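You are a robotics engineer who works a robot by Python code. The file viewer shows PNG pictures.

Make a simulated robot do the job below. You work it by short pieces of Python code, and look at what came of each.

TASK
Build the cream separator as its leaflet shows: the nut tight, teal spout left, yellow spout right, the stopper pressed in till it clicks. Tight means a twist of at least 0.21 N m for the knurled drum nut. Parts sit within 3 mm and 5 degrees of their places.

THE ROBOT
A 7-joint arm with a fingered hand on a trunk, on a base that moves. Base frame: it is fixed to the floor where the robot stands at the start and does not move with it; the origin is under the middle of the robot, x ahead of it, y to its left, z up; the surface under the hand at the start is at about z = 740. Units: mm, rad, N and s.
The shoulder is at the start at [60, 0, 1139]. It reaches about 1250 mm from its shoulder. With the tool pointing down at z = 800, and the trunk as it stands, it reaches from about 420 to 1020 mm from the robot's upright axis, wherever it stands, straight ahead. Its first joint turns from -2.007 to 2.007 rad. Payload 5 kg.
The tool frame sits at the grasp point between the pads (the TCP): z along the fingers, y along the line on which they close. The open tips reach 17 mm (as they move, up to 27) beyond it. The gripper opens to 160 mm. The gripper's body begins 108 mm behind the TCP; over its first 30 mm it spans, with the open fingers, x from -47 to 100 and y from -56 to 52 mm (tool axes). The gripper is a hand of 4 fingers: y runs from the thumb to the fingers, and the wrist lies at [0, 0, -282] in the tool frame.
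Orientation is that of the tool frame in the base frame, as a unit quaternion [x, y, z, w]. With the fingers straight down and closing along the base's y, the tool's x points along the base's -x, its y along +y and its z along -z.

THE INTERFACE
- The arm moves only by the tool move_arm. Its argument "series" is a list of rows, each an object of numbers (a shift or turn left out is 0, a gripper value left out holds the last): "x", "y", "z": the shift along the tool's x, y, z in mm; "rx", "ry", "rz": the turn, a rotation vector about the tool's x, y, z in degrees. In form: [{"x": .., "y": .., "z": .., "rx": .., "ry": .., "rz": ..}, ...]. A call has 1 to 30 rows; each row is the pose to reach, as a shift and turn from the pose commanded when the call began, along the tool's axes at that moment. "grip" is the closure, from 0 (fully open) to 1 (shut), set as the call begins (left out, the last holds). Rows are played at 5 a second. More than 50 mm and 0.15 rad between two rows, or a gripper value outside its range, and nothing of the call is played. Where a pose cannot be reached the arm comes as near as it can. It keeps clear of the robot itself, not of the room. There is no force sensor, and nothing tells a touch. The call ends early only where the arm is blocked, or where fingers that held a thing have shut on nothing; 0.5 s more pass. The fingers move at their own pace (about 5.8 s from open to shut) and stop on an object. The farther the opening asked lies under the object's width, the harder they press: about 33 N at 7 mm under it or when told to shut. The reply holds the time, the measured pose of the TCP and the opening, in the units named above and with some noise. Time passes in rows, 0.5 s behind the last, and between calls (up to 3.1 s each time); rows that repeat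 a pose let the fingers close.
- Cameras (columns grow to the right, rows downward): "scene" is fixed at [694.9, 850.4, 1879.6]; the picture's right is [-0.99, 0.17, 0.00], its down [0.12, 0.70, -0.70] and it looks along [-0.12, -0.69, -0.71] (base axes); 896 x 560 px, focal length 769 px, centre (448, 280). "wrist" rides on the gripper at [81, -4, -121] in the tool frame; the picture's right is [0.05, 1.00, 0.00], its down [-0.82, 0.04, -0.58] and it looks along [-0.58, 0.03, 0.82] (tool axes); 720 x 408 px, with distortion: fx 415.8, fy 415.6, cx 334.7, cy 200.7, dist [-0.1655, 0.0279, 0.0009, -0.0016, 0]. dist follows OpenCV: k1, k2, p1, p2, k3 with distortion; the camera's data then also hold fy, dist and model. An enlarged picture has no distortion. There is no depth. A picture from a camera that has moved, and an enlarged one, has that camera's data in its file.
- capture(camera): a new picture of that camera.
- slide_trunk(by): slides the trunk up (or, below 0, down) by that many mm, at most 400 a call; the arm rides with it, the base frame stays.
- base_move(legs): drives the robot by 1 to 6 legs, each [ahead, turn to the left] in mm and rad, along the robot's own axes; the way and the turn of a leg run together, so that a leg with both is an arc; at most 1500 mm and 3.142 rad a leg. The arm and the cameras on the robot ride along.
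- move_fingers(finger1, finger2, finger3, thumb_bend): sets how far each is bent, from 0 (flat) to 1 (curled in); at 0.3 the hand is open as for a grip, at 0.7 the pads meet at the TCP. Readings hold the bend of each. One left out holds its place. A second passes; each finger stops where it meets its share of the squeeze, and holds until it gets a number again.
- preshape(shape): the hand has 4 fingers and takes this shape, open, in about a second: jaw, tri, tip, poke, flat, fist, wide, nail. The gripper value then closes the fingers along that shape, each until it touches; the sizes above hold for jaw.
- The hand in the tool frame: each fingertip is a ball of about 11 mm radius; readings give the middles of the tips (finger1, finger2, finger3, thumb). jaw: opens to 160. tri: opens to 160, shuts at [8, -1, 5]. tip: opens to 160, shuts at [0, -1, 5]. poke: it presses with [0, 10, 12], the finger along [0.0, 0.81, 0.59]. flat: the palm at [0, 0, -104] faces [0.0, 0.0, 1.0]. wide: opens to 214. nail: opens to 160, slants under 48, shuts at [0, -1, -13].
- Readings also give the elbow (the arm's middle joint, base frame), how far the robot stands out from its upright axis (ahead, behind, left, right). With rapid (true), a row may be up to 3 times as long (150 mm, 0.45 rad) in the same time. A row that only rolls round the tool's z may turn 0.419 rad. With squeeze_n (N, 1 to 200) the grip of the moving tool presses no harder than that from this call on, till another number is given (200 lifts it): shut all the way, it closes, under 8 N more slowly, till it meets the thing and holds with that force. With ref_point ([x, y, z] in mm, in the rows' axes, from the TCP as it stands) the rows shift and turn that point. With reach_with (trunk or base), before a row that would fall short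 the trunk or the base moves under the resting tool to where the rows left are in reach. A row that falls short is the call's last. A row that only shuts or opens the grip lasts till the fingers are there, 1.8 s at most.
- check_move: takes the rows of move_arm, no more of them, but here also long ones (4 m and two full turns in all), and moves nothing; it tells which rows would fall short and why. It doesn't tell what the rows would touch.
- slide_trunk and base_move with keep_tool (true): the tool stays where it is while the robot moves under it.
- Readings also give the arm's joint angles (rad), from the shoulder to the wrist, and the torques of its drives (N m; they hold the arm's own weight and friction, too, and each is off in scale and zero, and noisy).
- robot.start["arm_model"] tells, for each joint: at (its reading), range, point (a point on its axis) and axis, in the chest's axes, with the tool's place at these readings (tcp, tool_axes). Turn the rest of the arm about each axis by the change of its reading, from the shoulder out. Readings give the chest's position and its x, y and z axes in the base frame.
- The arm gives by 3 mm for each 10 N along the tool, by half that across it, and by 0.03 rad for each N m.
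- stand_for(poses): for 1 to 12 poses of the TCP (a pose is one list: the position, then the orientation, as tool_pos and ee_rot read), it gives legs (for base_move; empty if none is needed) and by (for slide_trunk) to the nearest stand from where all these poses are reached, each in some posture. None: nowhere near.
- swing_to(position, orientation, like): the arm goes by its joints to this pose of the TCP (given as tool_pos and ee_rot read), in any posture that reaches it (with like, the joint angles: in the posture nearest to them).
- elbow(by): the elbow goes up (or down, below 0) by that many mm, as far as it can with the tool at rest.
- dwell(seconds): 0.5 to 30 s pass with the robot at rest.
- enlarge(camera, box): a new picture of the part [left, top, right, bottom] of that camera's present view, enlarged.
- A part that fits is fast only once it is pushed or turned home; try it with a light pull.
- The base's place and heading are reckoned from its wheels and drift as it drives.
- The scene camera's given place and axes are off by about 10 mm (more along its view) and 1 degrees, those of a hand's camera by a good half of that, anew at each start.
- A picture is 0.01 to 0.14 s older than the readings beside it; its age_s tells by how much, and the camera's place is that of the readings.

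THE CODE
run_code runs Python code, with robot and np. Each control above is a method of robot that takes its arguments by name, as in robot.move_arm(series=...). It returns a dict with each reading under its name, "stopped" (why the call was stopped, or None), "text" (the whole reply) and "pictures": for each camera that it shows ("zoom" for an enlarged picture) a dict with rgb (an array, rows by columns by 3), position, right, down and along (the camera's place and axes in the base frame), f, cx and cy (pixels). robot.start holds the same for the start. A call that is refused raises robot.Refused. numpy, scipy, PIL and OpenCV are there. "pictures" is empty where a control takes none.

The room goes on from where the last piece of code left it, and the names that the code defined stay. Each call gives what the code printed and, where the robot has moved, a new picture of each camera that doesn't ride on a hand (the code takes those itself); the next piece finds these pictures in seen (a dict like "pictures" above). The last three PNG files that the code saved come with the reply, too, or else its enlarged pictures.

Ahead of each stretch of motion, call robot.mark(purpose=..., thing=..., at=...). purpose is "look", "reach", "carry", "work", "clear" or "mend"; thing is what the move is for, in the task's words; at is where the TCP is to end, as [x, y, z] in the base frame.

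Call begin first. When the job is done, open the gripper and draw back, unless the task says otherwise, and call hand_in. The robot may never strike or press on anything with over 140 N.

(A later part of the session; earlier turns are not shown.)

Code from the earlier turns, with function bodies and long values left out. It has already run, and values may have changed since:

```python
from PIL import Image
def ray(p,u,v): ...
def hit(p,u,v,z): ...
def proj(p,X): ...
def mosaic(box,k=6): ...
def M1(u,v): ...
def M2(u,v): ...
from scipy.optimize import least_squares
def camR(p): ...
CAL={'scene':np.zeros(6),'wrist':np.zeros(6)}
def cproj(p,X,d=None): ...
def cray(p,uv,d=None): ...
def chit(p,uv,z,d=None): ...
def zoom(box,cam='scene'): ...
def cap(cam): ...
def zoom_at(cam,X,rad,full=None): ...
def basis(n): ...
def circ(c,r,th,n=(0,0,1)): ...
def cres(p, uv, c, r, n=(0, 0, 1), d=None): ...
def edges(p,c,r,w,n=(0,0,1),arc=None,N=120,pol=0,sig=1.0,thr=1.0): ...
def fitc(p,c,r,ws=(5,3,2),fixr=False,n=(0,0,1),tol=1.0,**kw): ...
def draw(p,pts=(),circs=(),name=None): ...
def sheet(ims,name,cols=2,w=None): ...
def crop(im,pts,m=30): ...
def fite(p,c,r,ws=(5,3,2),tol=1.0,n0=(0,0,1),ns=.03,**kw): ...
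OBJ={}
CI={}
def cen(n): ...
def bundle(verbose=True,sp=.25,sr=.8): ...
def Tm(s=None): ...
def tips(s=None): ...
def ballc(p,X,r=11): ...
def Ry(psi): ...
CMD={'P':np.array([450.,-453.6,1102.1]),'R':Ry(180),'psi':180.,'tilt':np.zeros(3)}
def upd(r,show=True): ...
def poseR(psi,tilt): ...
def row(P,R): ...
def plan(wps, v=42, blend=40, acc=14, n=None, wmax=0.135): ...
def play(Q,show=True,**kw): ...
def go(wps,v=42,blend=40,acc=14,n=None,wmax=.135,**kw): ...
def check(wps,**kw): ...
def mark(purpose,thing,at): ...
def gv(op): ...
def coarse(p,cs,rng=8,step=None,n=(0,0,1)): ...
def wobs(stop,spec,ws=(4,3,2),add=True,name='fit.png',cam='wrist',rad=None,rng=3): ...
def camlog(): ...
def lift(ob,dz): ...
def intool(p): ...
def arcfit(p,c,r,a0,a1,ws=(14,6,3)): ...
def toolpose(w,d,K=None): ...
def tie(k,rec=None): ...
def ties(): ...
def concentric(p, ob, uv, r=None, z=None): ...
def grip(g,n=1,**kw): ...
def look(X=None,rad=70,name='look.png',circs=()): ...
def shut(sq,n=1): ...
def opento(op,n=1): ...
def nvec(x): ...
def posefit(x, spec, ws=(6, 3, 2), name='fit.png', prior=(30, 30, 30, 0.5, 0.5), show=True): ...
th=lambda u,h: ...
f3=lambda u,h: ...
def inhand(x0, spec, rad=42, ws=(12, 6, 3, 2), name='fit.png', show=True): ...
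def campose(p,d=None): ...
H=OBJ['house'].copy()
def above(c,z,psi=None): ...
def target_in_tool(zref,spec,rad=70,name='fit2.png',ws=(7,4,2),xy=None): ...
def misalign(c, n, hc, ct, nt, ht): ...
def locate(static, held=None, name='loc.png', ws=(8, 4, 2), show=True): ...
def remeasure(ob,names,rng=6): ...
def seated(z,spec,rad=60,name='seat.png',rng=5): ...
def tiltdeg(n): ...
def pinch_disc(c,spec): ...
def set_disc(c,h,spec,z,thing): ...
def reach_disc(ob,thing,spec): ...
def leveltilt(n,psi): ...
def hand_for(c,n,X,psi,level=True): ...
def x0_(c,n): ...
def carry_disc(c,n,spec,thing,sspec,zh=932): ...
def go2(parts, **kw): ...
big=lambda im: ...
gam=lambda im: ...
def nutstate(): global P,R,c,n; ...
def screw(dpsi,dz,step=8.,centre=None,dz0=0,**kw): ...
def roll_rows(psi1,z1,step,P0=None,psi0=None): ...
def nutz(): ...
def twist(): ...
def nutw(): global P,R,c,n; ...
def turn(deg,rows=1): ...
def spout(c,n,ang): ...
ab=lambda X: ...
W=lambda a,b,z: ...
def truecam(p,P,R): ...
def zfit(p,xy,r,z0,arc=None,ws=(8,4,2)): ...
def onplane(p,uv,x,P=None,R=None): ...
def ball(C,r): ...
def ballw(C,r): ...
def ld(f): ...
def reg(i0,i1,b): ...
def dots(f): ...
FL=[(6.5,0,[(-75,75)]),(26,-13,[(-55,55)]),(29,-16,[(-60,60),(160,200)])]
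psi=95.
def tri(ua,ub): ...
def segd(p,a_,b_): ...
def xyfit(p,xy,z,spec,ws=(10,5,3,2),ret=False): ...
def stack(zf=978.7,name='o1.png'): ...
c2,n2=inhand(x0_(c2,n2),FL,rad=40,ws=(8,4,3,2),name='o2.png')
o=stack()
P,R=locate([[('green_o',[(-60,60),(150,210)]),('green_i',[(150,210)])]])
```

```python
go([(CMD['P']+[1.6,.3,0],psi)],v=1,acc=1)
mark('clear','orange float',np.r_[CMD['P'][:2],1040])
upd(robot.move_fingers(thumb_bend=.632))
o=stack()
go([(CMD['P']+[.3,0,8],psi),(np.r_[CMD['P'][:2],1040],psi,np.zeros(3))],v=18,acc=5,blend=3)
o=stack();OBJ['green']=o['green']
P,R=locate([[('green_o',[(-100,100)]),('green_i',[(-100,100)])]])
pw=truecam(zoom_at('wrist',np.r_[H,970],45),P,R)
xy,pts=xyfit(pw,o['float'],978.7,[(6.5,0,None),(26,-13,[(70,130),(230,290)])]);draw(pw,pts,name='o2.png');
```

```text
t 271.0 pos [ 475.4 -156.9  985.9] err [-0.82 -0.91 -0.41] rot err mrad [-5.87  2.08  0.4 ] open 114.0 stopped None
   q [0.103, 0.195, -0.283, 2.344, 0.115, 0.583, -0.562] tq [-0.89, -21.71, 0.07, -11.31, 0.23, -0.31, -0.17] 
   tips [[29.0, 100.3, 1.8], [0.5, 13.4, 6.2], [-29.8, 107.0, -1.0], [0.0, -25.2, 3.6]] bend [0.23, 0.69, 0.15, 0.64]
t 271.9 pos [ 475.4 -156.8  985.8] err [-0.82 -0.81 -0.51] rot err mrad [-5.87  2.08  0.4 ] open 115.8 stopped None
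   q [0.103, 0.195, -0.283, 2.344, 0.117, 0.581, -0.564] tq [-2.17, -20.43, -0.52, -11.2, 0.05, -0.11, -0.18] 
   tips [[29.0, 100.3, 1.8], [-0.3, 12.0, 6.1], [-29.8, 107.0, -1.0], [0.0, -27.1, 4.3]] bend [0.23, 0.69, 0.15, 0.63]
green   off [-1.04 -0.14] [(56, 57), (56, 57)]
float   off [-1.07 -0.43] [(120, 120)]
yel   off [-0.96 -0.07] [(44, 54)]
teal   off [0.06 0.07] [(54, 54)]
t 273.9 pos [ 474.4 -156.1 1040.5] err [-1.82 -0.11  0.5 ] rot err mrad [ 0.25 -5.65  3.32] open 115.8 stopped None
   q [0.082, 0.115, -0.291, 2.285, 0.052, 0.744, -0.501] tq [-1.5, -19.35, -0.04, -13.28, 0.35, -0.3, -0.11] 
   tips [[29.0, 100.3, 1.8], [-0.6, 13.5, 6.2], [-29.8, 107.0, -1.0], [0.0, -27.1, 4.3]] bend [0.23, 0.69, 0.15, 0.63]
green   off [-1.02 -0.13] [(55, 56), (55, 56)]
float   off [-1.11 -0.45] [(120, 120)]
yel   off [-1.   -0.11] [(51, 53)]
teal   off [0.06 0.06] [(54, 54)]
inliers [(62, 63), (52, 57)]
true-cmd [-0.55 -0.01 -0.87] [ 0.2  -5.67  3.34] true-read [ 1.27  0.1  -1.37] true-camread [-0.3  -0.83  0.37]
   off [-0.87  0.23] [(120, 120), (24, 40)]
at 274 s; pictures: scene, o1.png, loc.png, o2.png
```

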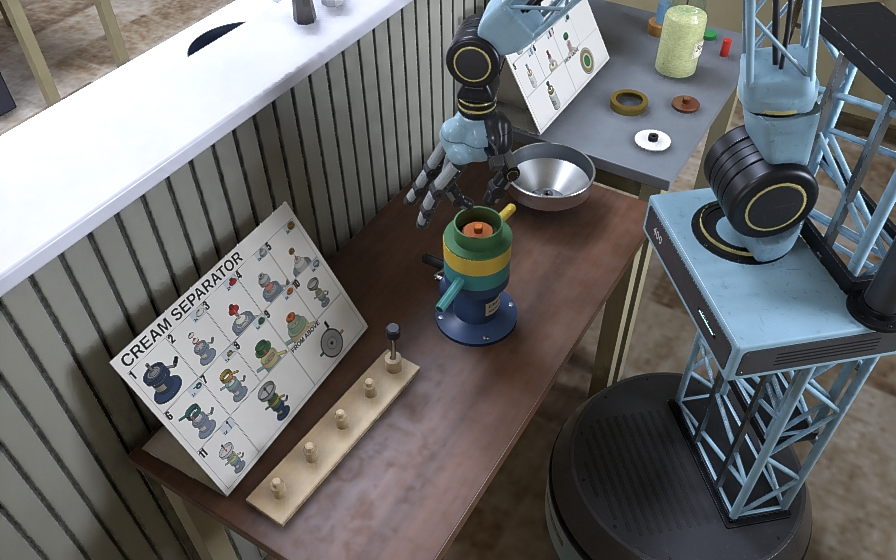

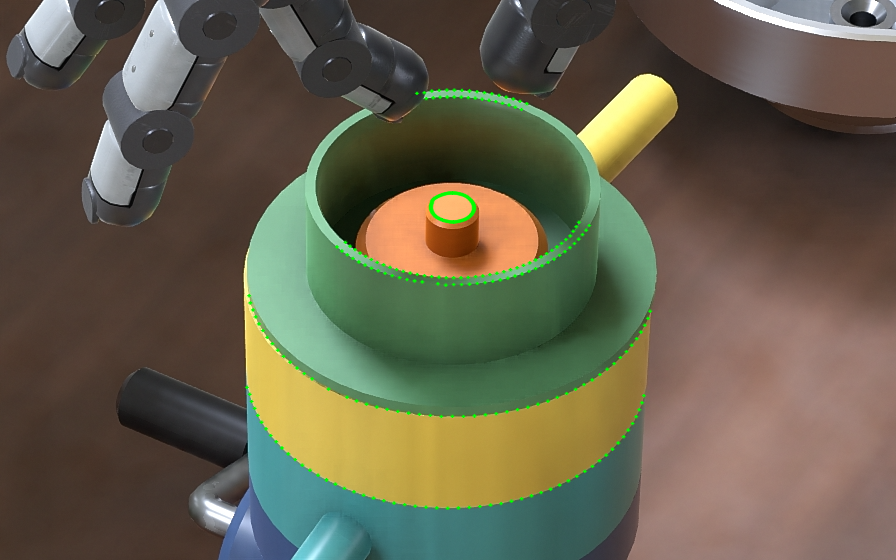

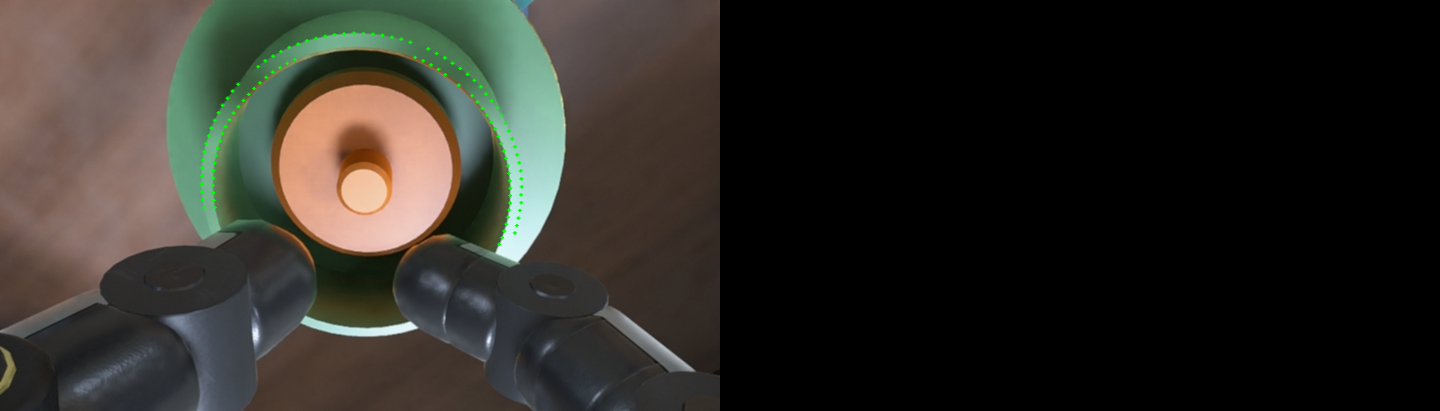

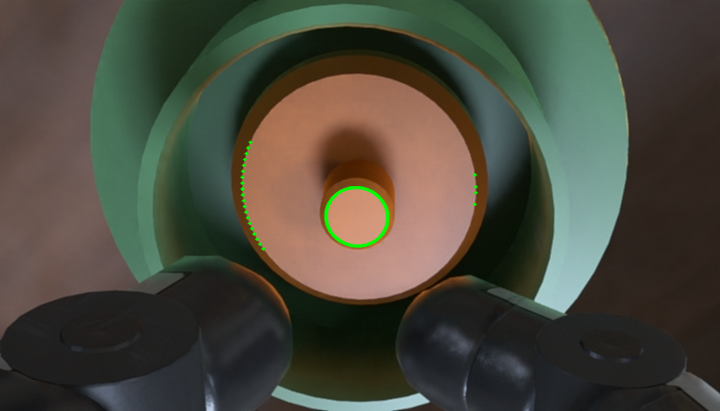

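```python
OBJ['float']=o['float'];CI['float_k']['z']=978.7;CI['float_t']['z']=965.7
pb=zoom_at('scene',np.r_[OBJ['bowl'],800],115)
mark('reach','bowl',np.r_[OBJ['bowl'],830])
upd(robot.preshape(shape='wide'))
psi=85.
wps=[(np.r_[H+.5*(OBJ['bowl']-H),1035],90),(np.r_[OBJ['bowl'],975],psi),(np.r_[OBJ['bowl'],910],psi)]
check(wps)
go(wps,blend=[70,50],v=36,acc=10)
w=cap('wrist');P,R=toolpose(w,CAL['wrist']);print(P-CMD['P'])
sheet([draw(pb,circs=[(cen('bowl_i'),96.6)]),draw(w,circs=[(cen('bowl_i'),96.6)])],'o1.png',2)
```

```text
t 274.8 pos [ 474.4 -156.2 1040.5] err [-1.82 -0.21  0.5 ] rot err mrad [ 0.25 -5.65  3.32] open 167.8 stopped None
   q [0.082, 0.115, -0.291, 2.285, 0.052, 0.744, -0.501] tq [-0.66, -19.22, 0.64, -13.14, 0.31, -0.1, -0.11] 
   tips [[28.8, 117.6, -11.1], [0.1, 112.9, -7.6], [-30.0, 112.9, -5.4], [-0.1, -111.5, -10.4]] bend [0.08, 0.13, 0.1, 0.33]
14 rows
every row is in reach
fingertips at the last pose, as now bent (base frame): [[359.0, -453.0, 921.0], [354.0, -483.0, 919.0], [349.0, -512.0, 915.0], [126.0, -463.0, 921.0]]
t 278.6 pos [ 239.9 -471.4  910.4] err [0.5 1.  0.4] rot err mrad [-1.35  1.47  0.98] open 214.0 stopped None
   q [0.805, 0.468, -0.468, 2.215, 0.405, 0.541, -1.494] tq [0.14, -28.59, -2.0, -9.96, 0.22, -0.14, -0.16] 
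   tips [[29.5, 118.5, -10.9], [0.4, 117.4, -11.0], [-29.3, 118.6, -12.5], [0.0, -118.7, -16.1]] bend [0.08, 0.08, 0.08, 0.0]
[0.74 0.67 0.63]
at 279 s; pictures: scene, o1.png
```

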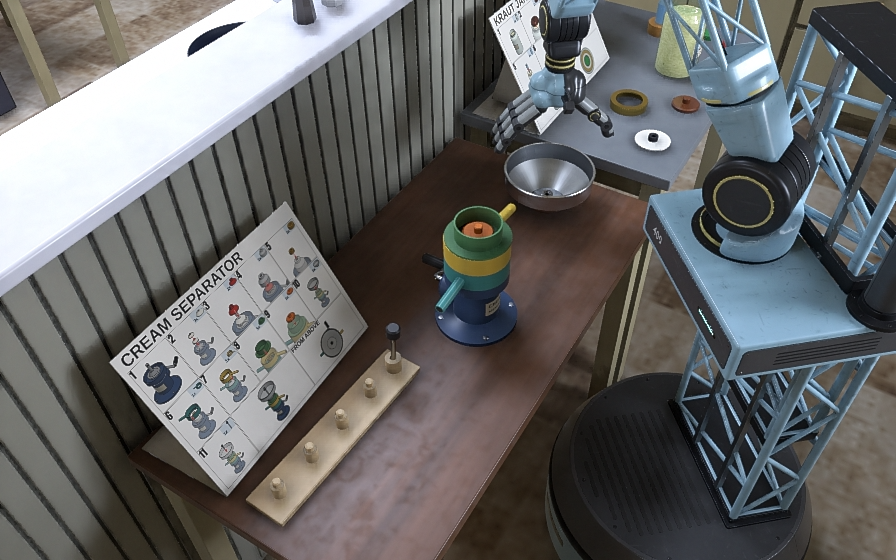

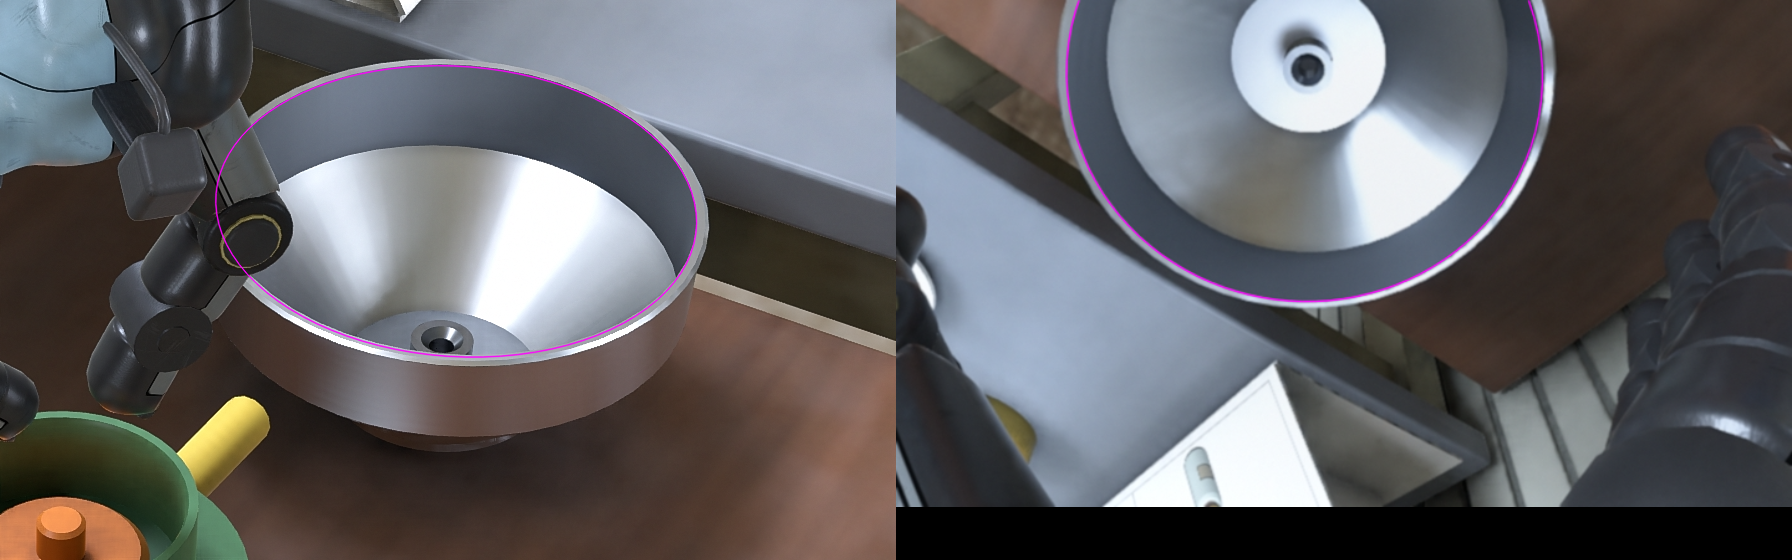

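```python
P=(P+Tm()[0]+CMD['P']-[0,0,.5])/3;R=Tm()[1];Bw=OBJ['bowl']
ps=zoom_at('scene',np.r_[Bw,800],112);pw=truecam(zoom([110,0,550,250],'wrist'),P,R);pc=truecam(zoom_at('wrist',np.r_[Bw,765],30),P,R);psc=zoom_at('scene',np.r_[Bw,760],60)
pr=zoom_at('scene',np.r_[Bw,825]+[-90,25,0],40);ph=zoom_at('scene',P+[0,0,45],145)
Image.fromarray(gam(ps['rgb'])).resize((1792,1120),Image.BICUBIC).save('o1.png')
sheet([draw(pw),draw(pc),gam(psc['rgb']),gam(pr['rgb'])],'o2.png',2)
Image.fromarray(gam(ph['rgb'])).resize((1792,1120),Image.BICUBIC).save('o3.png')
```

```text
at 279 s; pictures: o1.png, o2.png, o3.png
```

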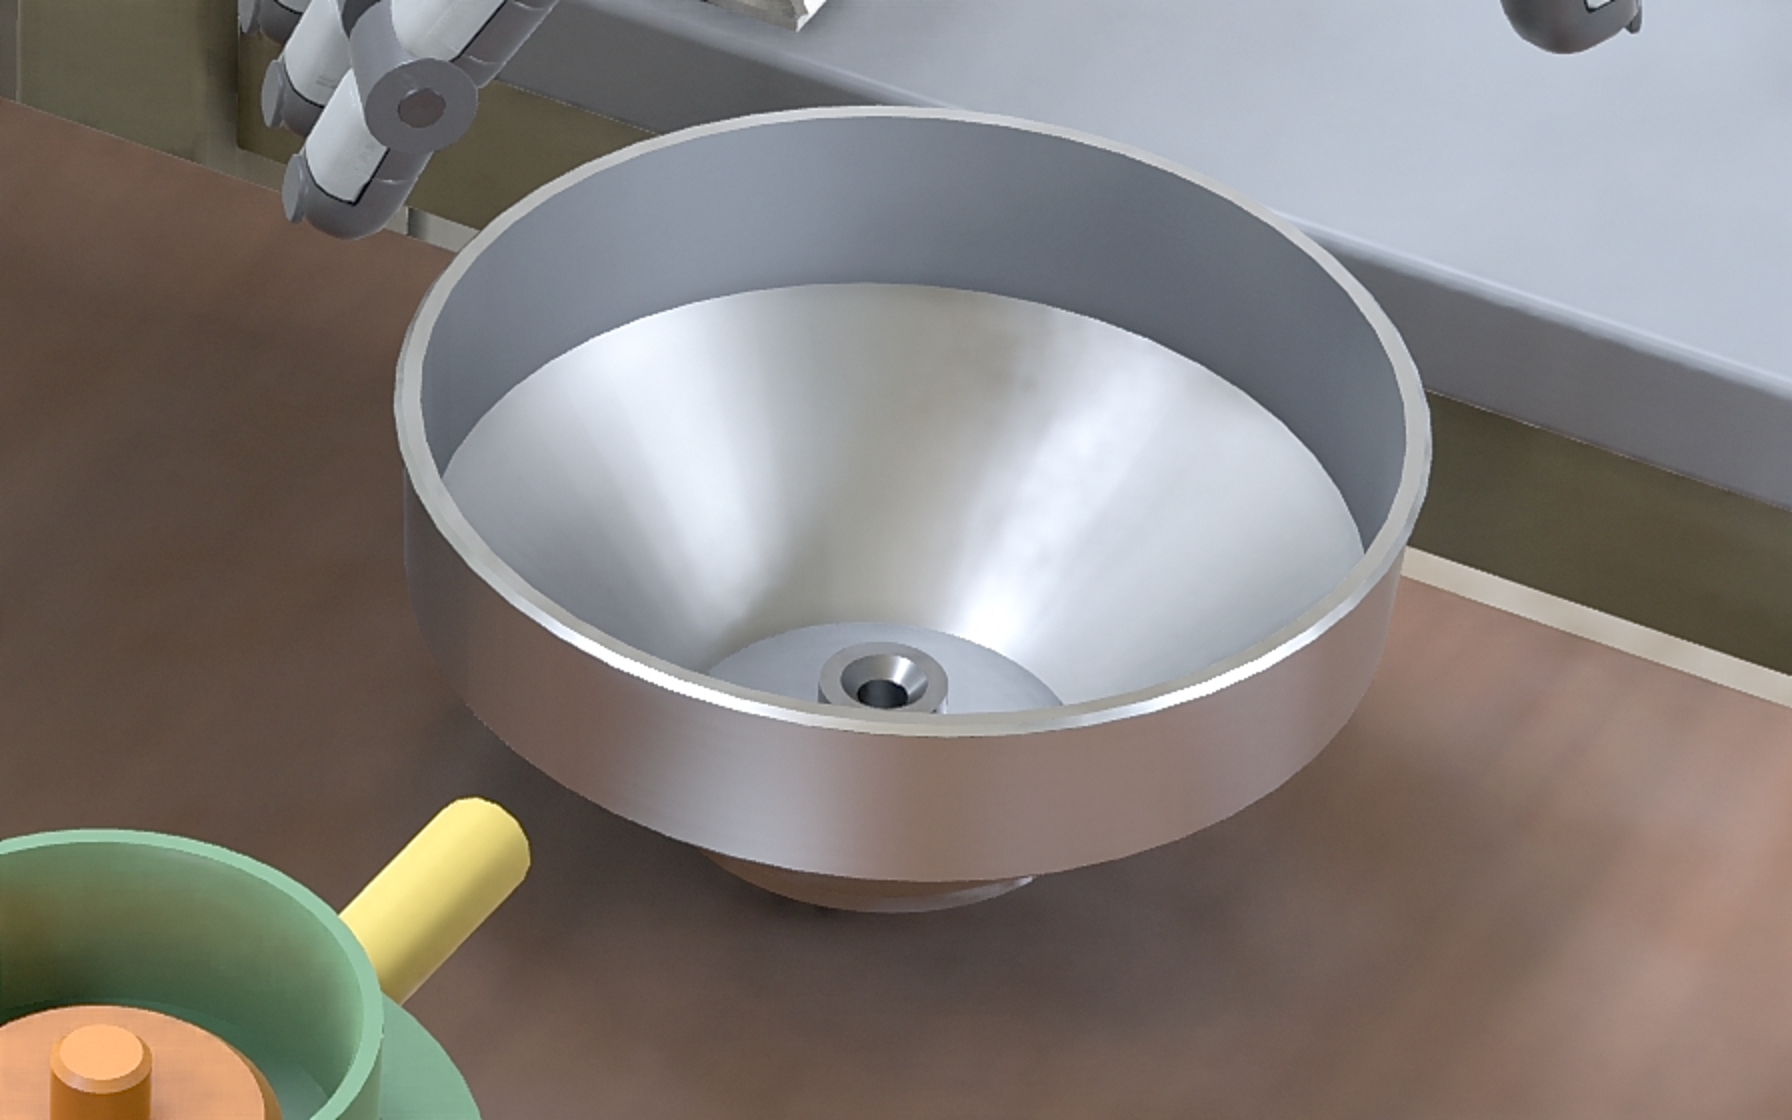

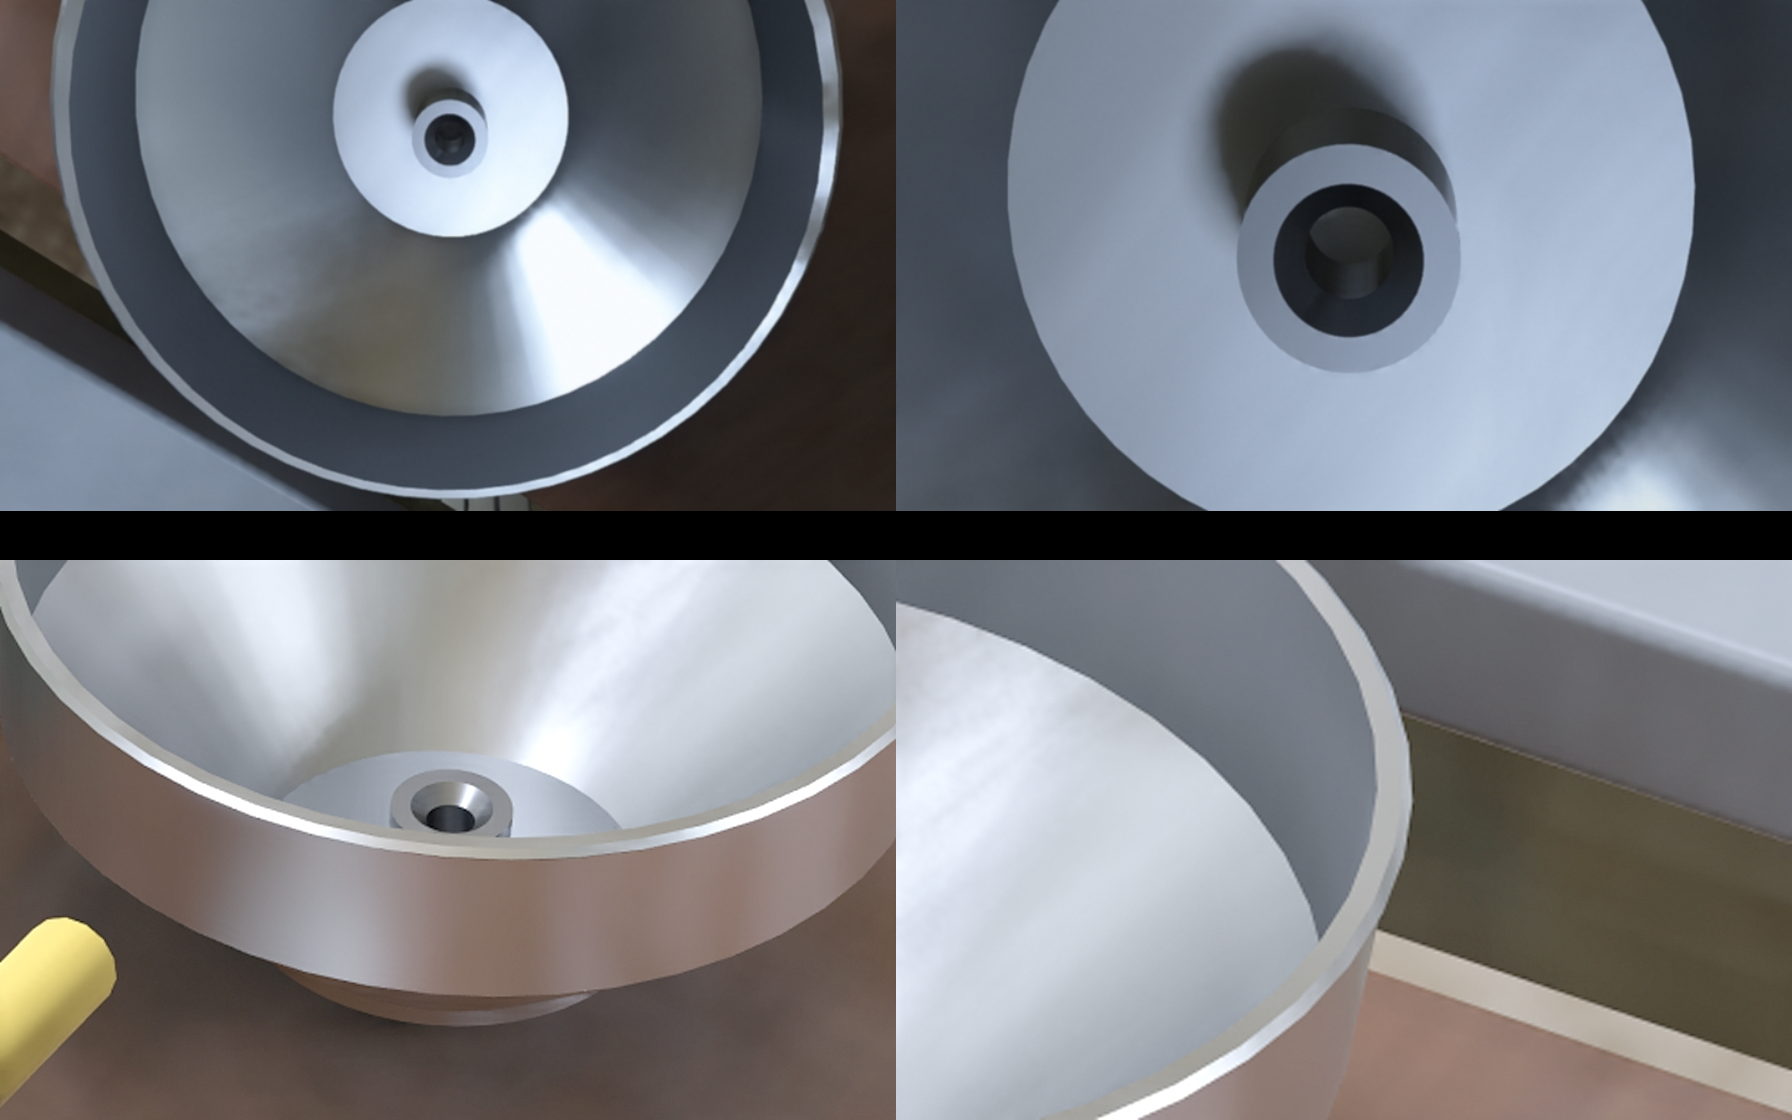

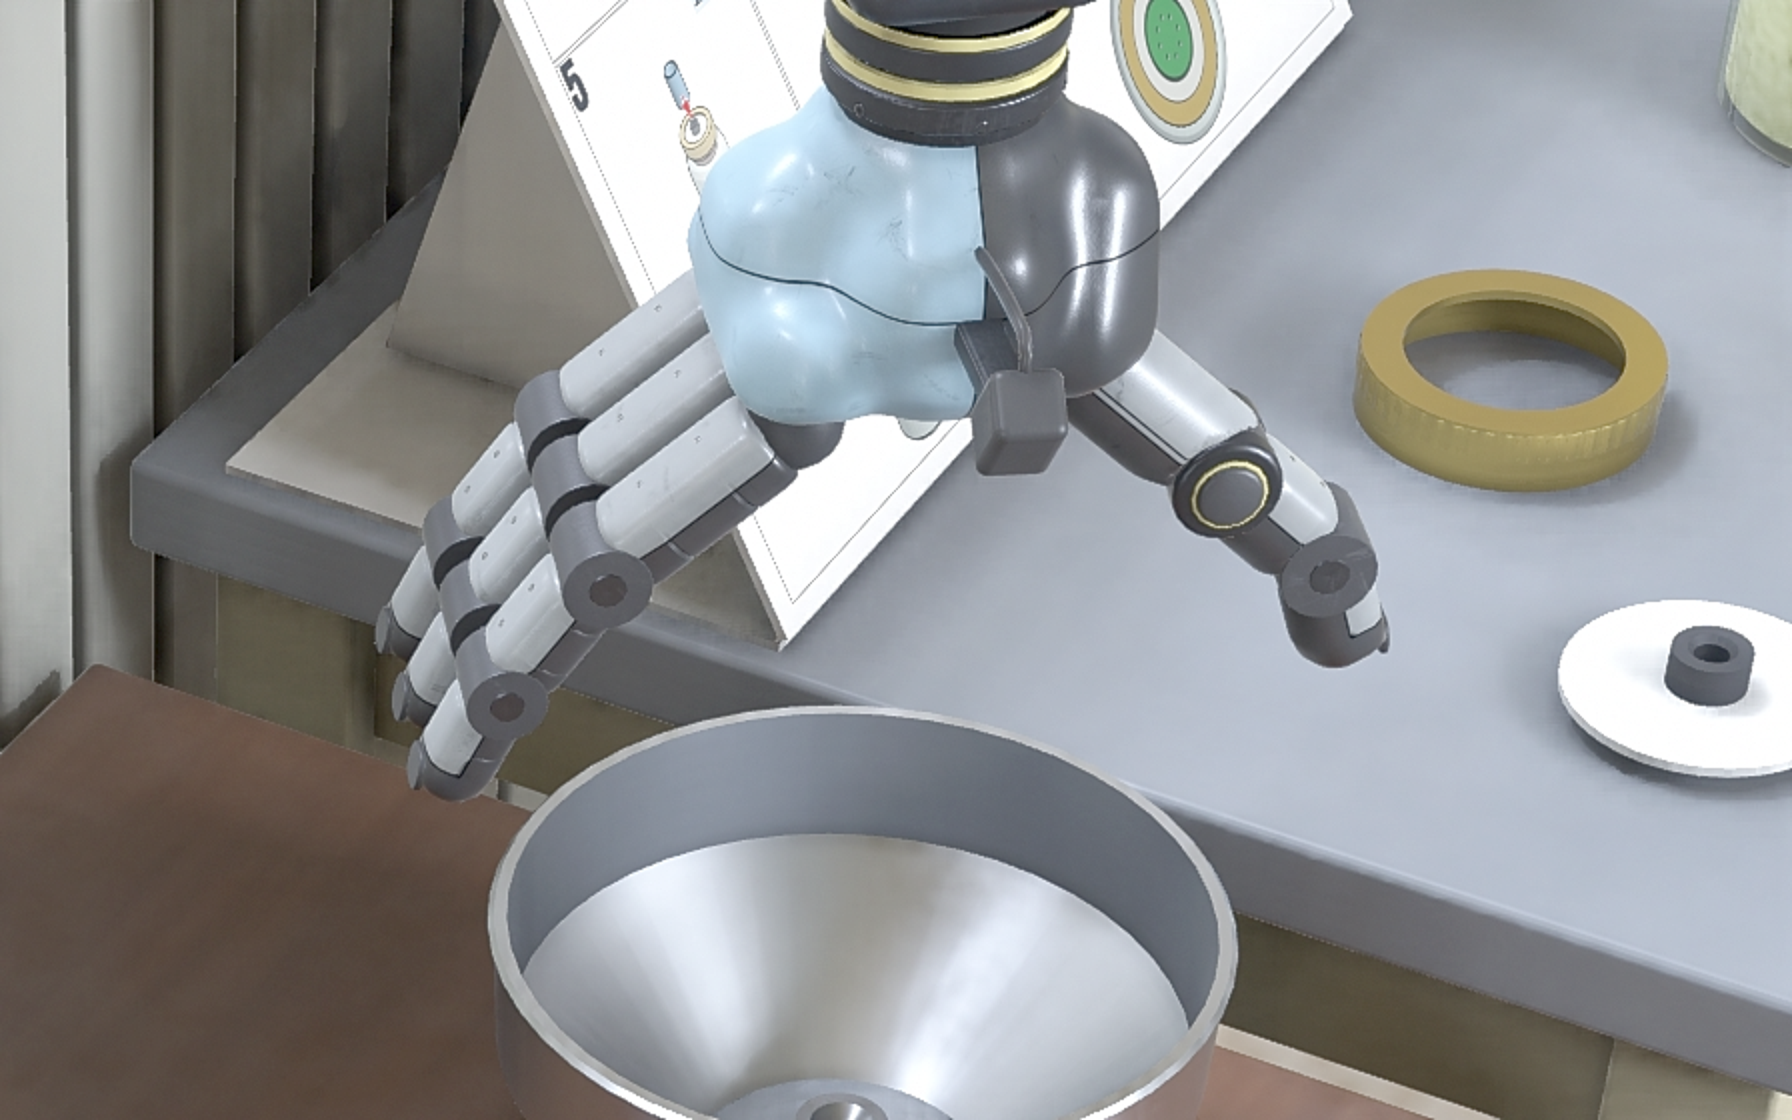

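```python
def tri2(p1,u1,p2,u2):
    o1,v1=cray(p1,u1);o2,v2=cray(p2,u2);t=np.linalg.lstsq(np.c_[v1,-v2],o2-o1,rcond=None)[0];return o1+v1*t[0],o2+v2*t[1]
k_=720/896
X=tri2(psc,(451,799-560),pc,np.array([1349-896,260])*k_);print('seat top',X)
zs=X[0][2];OBJ['bowl']=X[1][:2]
for nm,uv in[('boss',(1460-896,258)),('chamfer',(1423-896,260))]:print(nm,concentric(pc,'bowl',np.array(uv)*k_,z=zs))
print('floor z by boss base',concentric(pc,'bowl',np.array([1352-896,107])*k_,r=12.5))
print('wall bottom inside',concentric(ps,'bowl',(430,141.5),r=96.6),'outside',concentric(ps,'bowl',(455,440),r=100))
print('foot r if on table',concentric(psc,'bowl',(455,1025-560),z=741.5),'cone start',concentric(psc,'bowl',(455,1011-560),r=40))
print('floor far',concentric(psc,'bowl',(440,750-560),r=39))
for nm,uv,x in[('f1 dip',(506,706),41),('f1 pip',(606,591),42),('th dip',(1329,573),14.5),('th pip',(1229,494),17)]:print(nm,onplane(ph,np.array(uv)/2,x,P,R))
```

```text
seat top (array([ 240.17, -471.08,  772.46]), array([ 239.78, -470.91,  772.42]))
boss 12.710150840325582
chamfer 8.476383184791628
floor z by boss base (np.float64(754.1927180850228), np.float64(641.4770619190152))
wall bottom inside (np.float64(937.6486052535413), np.float64(798.0382773718377)) outside (np.float64(802.1519902580194), np.float64(635.8696347963933))
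foot r if on table 37.572641948116846 cone start (np.float64(747.4336552042291), np.float64(680.8685717984215))
floor far (np.float64(815.947437395153), np.float64(754.8104796436564))
f1 dip [ 41.   107.53 -36.94]
f1 pip [ 42.    83.66 -70.46]
th dip [  14.5  -110.82  -42.13]
th pip [ 17.   -80.63 -70.01]
at 279 s; pictures: none, as the robot has not moved
```

```python
circs={'bowl_i':[96.6,838,[(ps,[(70,290)]),(pw,None)]],'bowl_w':[96.6,798,[(ps,[(105,255)]),(pw,None)]],'bowl_f':[40,755,[(psc,[(125,235)]),(pw,None),(pc,None)]],'seat_o':[12.7,772.4,[(psc,[(70,290)]),(pc,None)]],'seat_i':[8.5,772.4,[(psc,None),(pc,None)]]}
x=np.r_[OBJ['bowl'],np.ravel([v[:2] for v in circs.values()]),0,0,0]
for wd in(10,5,3,2):
    E=[[edges(p,np.r_[x[:2],x[3+2*i]]-(x[-3:] if p['cam']=='Z' else 0),x[2+2*i],wd if i else min(wd,5),arc=arc) for p,arc in v[2]] for i,v in enumerate(circs.values())]
    def fl(x):return [cres(p,uv,np.r_[x[:2],x[3+2*i]]-(x[-3:] if p['cam']=='Z' else 0),x[2+2*i]) for i,v in enumerate(circs.values()) for (p,arc),uv in zip(v[2],E[i])]
    for sc in(wd/2,.5):x=least_squares(lambda x:np.r_[np.concatenate([np.sign(e)*sc*np.sqrt(np.log1p((e/sc)**2)) for e in fl(x)]),x[-3:]*2],x+1e-3).x
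print(x,[(int((abs(k)<1).sum()),len(k)) for k in fl(x)])
OBJ['bowl']=x[:2].copy()
for i,k in enumerate(circs):CI[k]=dict(ob='bowl',r=x[2+2*i],z=x[3+2*i],arc=None)
zt=CI['bowl_i']['z'];Bw=OBJ['bowl']
print('true-cmd',P+x[-3:]-CMD['P'])
cs=[(np.r_[Bw,zt-1.3],101.6),(np.r_[Bw,802],100),(np.r_[Bw,741.5],38),(np.r_[Bw,747.5],40.2)]
sheet([draw(ps,circs=cs),draw(pr,circs=cs),draw(psc,circs=cs[2:])],'o1.png',2)
```

```text
[ 239.43 -472.18   96.29  839.02   93.95  799.03   42.    751.14   13.02  769.13    8.72  769.2    -0.22   -0.03    0.17] [(74, 74), (81, 81), (50, 50), (79, 79), (37, 37), (105, 105), (65, 65), (67, 72), (117, 119), (118, 120), (120, 120)]
true-cmd [0.19 0.52 0.35]
at 279 s; pictures: o1.png
```

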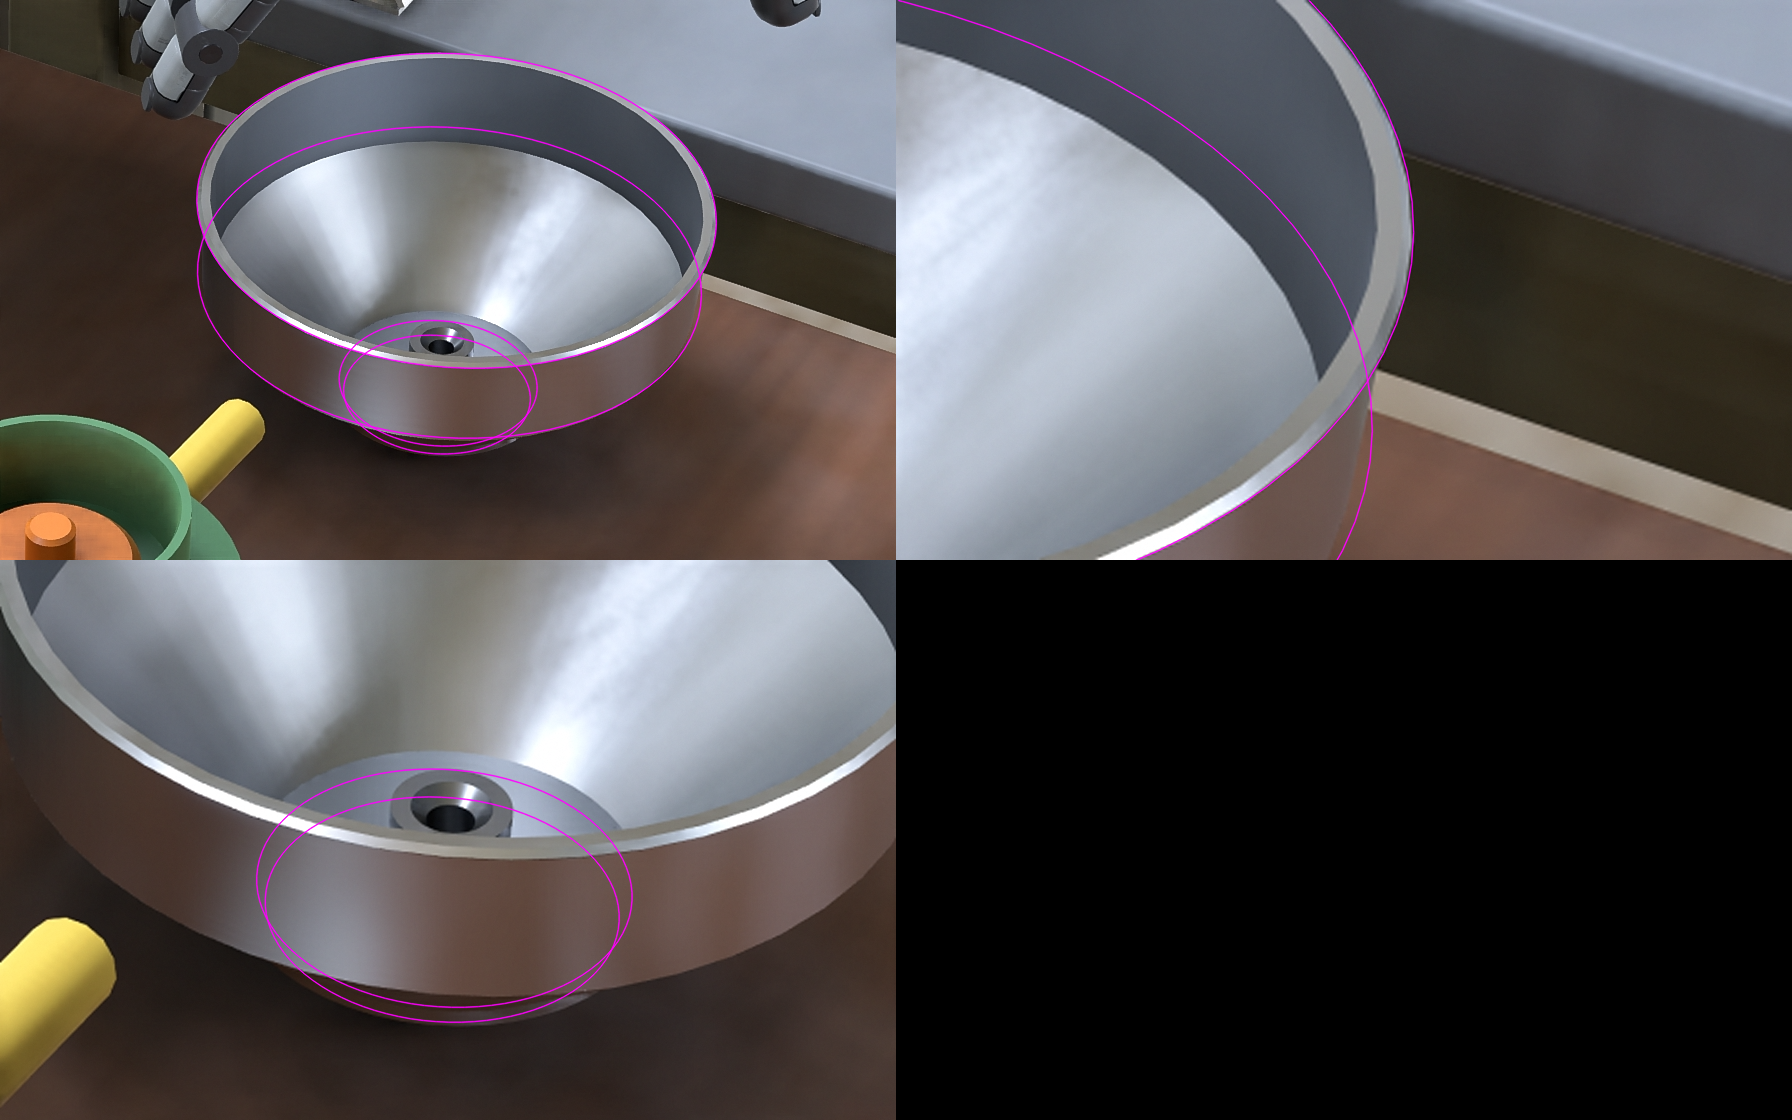

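```python
T=np.r_[Bw,822.3]+Ry(psi)@[0,.3,0]
go2([([(T+[0,0,28],psi)],dict(v=16,acc=6)),([(T,psi)],dict(v=6,acc=5))])
BW=[(96.3,0,None),(93.95,-40,None),(42,-87.9,None),(13,-69.9,None),(8.7,-69.9,None)]
def inbowl(x0,ws=(8,4,3,2),name='o2.png'):
    F=np.diag([1,-1,-1.]);p=intool(zoom([20,0,660,363],'wrist'));o,R=campose(p)
    p.update(cam='Z',position=F@o,right=F@R[:,0],down=F@R[:,1],along=F@R[:,2])
    x=posefit(x0,[(p,96.3,0,[(125,235)])]+[(p,)+s for s in BW[1:]],ws=ws,name=name);c=F@x[:3];n=F@nvec(x)
    print('in tool: centre',c,'axis',n,'tilt deg %.1f'%np.degrees(np.arccos(-n[2])));return c,n
c,n=inbowl([0,.3,17,0,0])
z=zoom_at('scene',T+[0,0,10],125);Image.fromarray(gam(z['rgb'])).resize((1344,840),Image.BICUBIC).save('o1.png')
```

```text
12 rows
t 281.3 pos [ 238.9 -470.8  822.4] err [-0.82  1.4   0.1 ] rot err mrad [-1.47 -1.35  0.98] open 214.0 stopped None
   q [0.939, 0.623, -0.312, 2.218, 0.518, 0.368, -1.599] tq [-0.76, -32.1, -1.98, -8.47, 0.33, -0.16, -0.05] 
   tips [[29.5, 118.5, -10.9], [0.4, 117.4, -11.0], [-29.3, 118.6, -12.5], [0.0, -118.7, -16.1]] bend [0.08, 0.08, 0.08, 0.0]
inliers [(37, 37), (87, 87), (120, 120), (86, 92), (120, 120)]
in tool: centre [  0.67   0.6  -16.54] axis [ 0. -0. -1.] tilt deg 0.1
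at 281 s; pictures: scene, o2.png, o1.png
```

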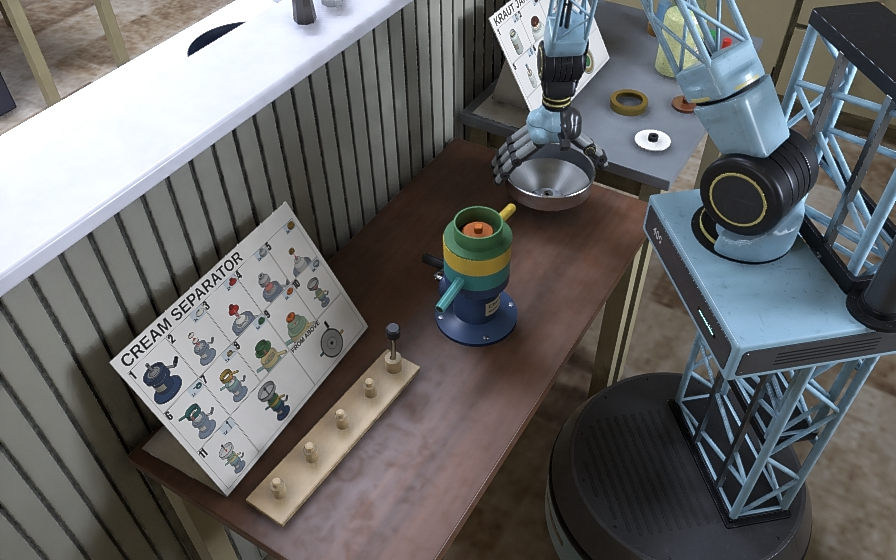

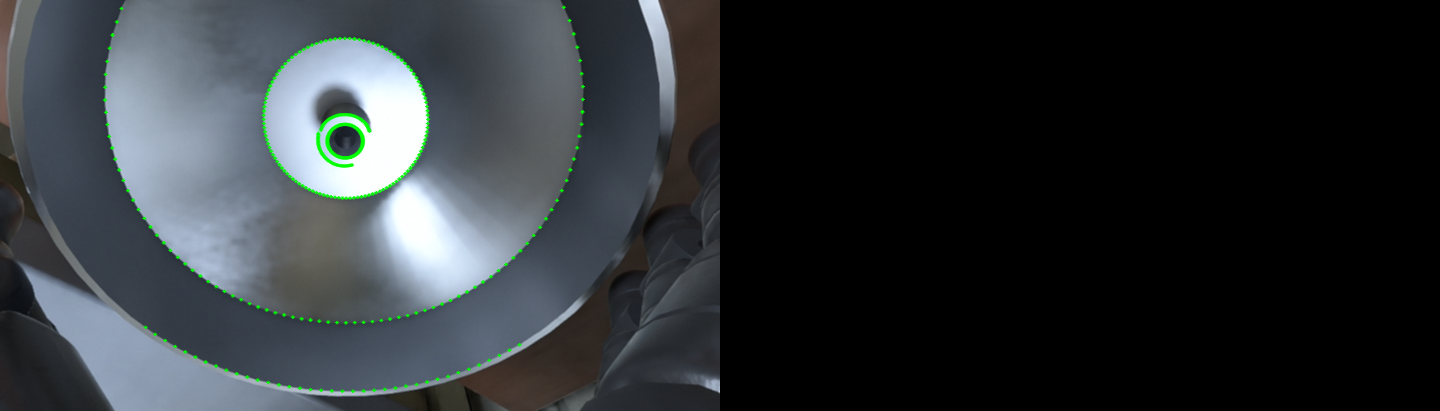

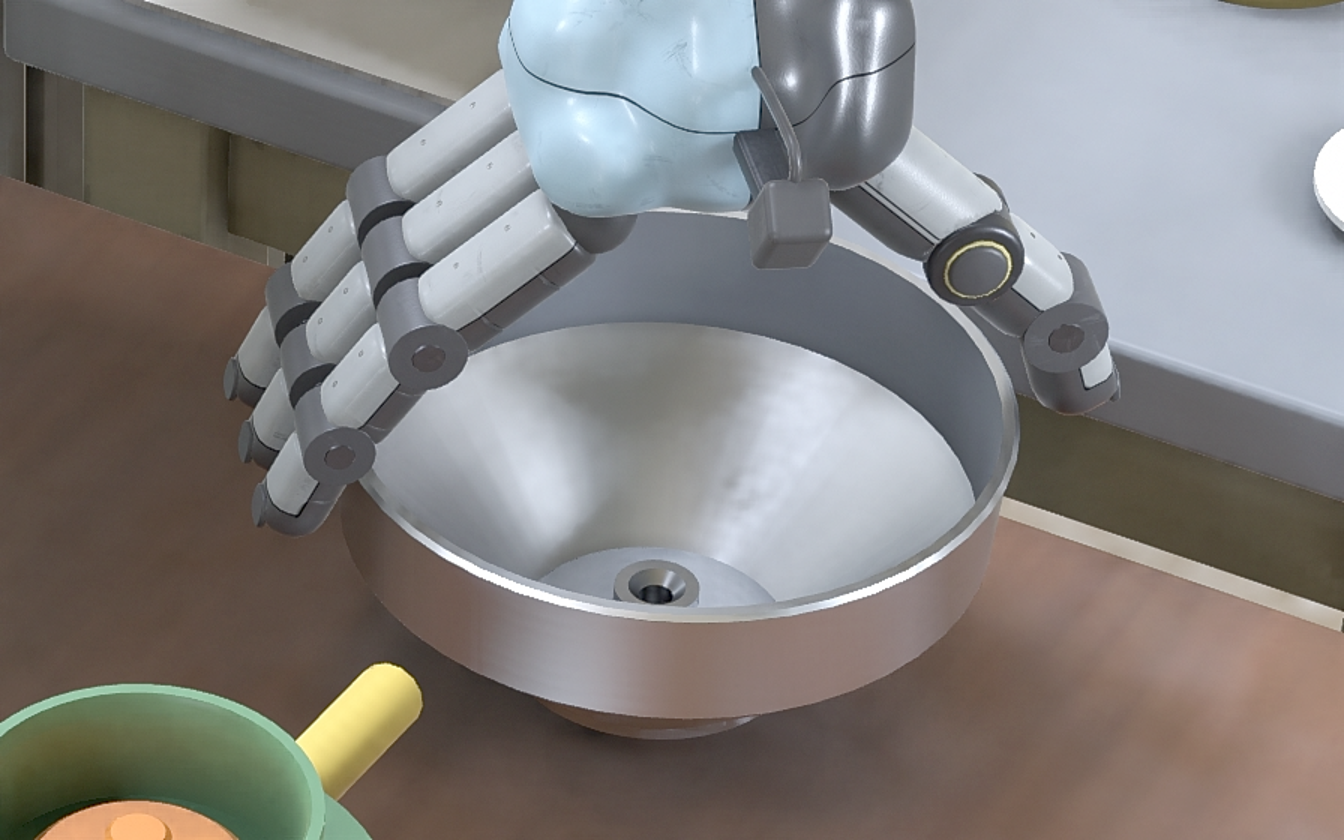

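```python
shut(20)
c1,n1=inbowl(x0_(c,n))
mark('carry','bowl',np.r_[H,1062])
go([(CMD['P']+[0,0,9],psi)],v=4,acc=3)
c,n=inbowl(x0_(c1,n1))
z=zoom_at('scene',T+[0,0,10],125);Image.fromarray(gam(z['rgb'])).resize((1344,840),Image.BICUBIC).save('o1.png')
```

```text
t 283.0 pos [ 238.2 -472.3  823.4] err [-1.52 -0.1   1.1 ] rot err mrad [-2.83  0.12  0.98] open 195.9 stopped None
   q [0.937, 0.621, -0.314, 2.218, 0.517, 0.37, -1.597] tq [-1.59, -30.98, -2.85, -6.44, 0.09, 0.1, -0.2] 
   tips [[29.8, 105.0, -3.3], [0.1, 109.3, -5.7], [-30.5, 106.3, -3.9], [0.2, -109.6, -7.7]] bend [0.19, 0.16, 0.18, 0.0]
inliers [(37, 37), (87, 87), (120, 120), (87, 92), (120, 120)]
in tool: centre [  0.66   0.25 -15.35] axis [-0. -0. -1.] tilt deg 0.1
t 284.3 pos [ 240.  -472.7  832.3] err [ 0.28 -0.5   1.  ] rot err mrad [-1.47 -1.35  0.98] open 195.7 stopped None
   q [0.927, 0.606, -0.326, 2.22, 0.506, 0.386, -1.587] tq [0.16, -32.91, -2.62, -7.68, 0.2, -0.13, -0.1] 
   tips [[29.8, 105.0, -3.3], [0.1, 109.3, -5.7], [-30.5, 106.3, -3.9], [0.2, -109.6, -7.7]] bend [0.19, 0.16, 0.18, 0.0]
inliers [(37, 37), (87, 87), (120, 120), (88, 93), (120, 120)]
in tool: centre [  0.7    0.28 -14.97] axis [-0.01 -0.   -1.  ] tilt deg 0.6
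at 284 s; pictures: scene, o2.png, o1.png
```

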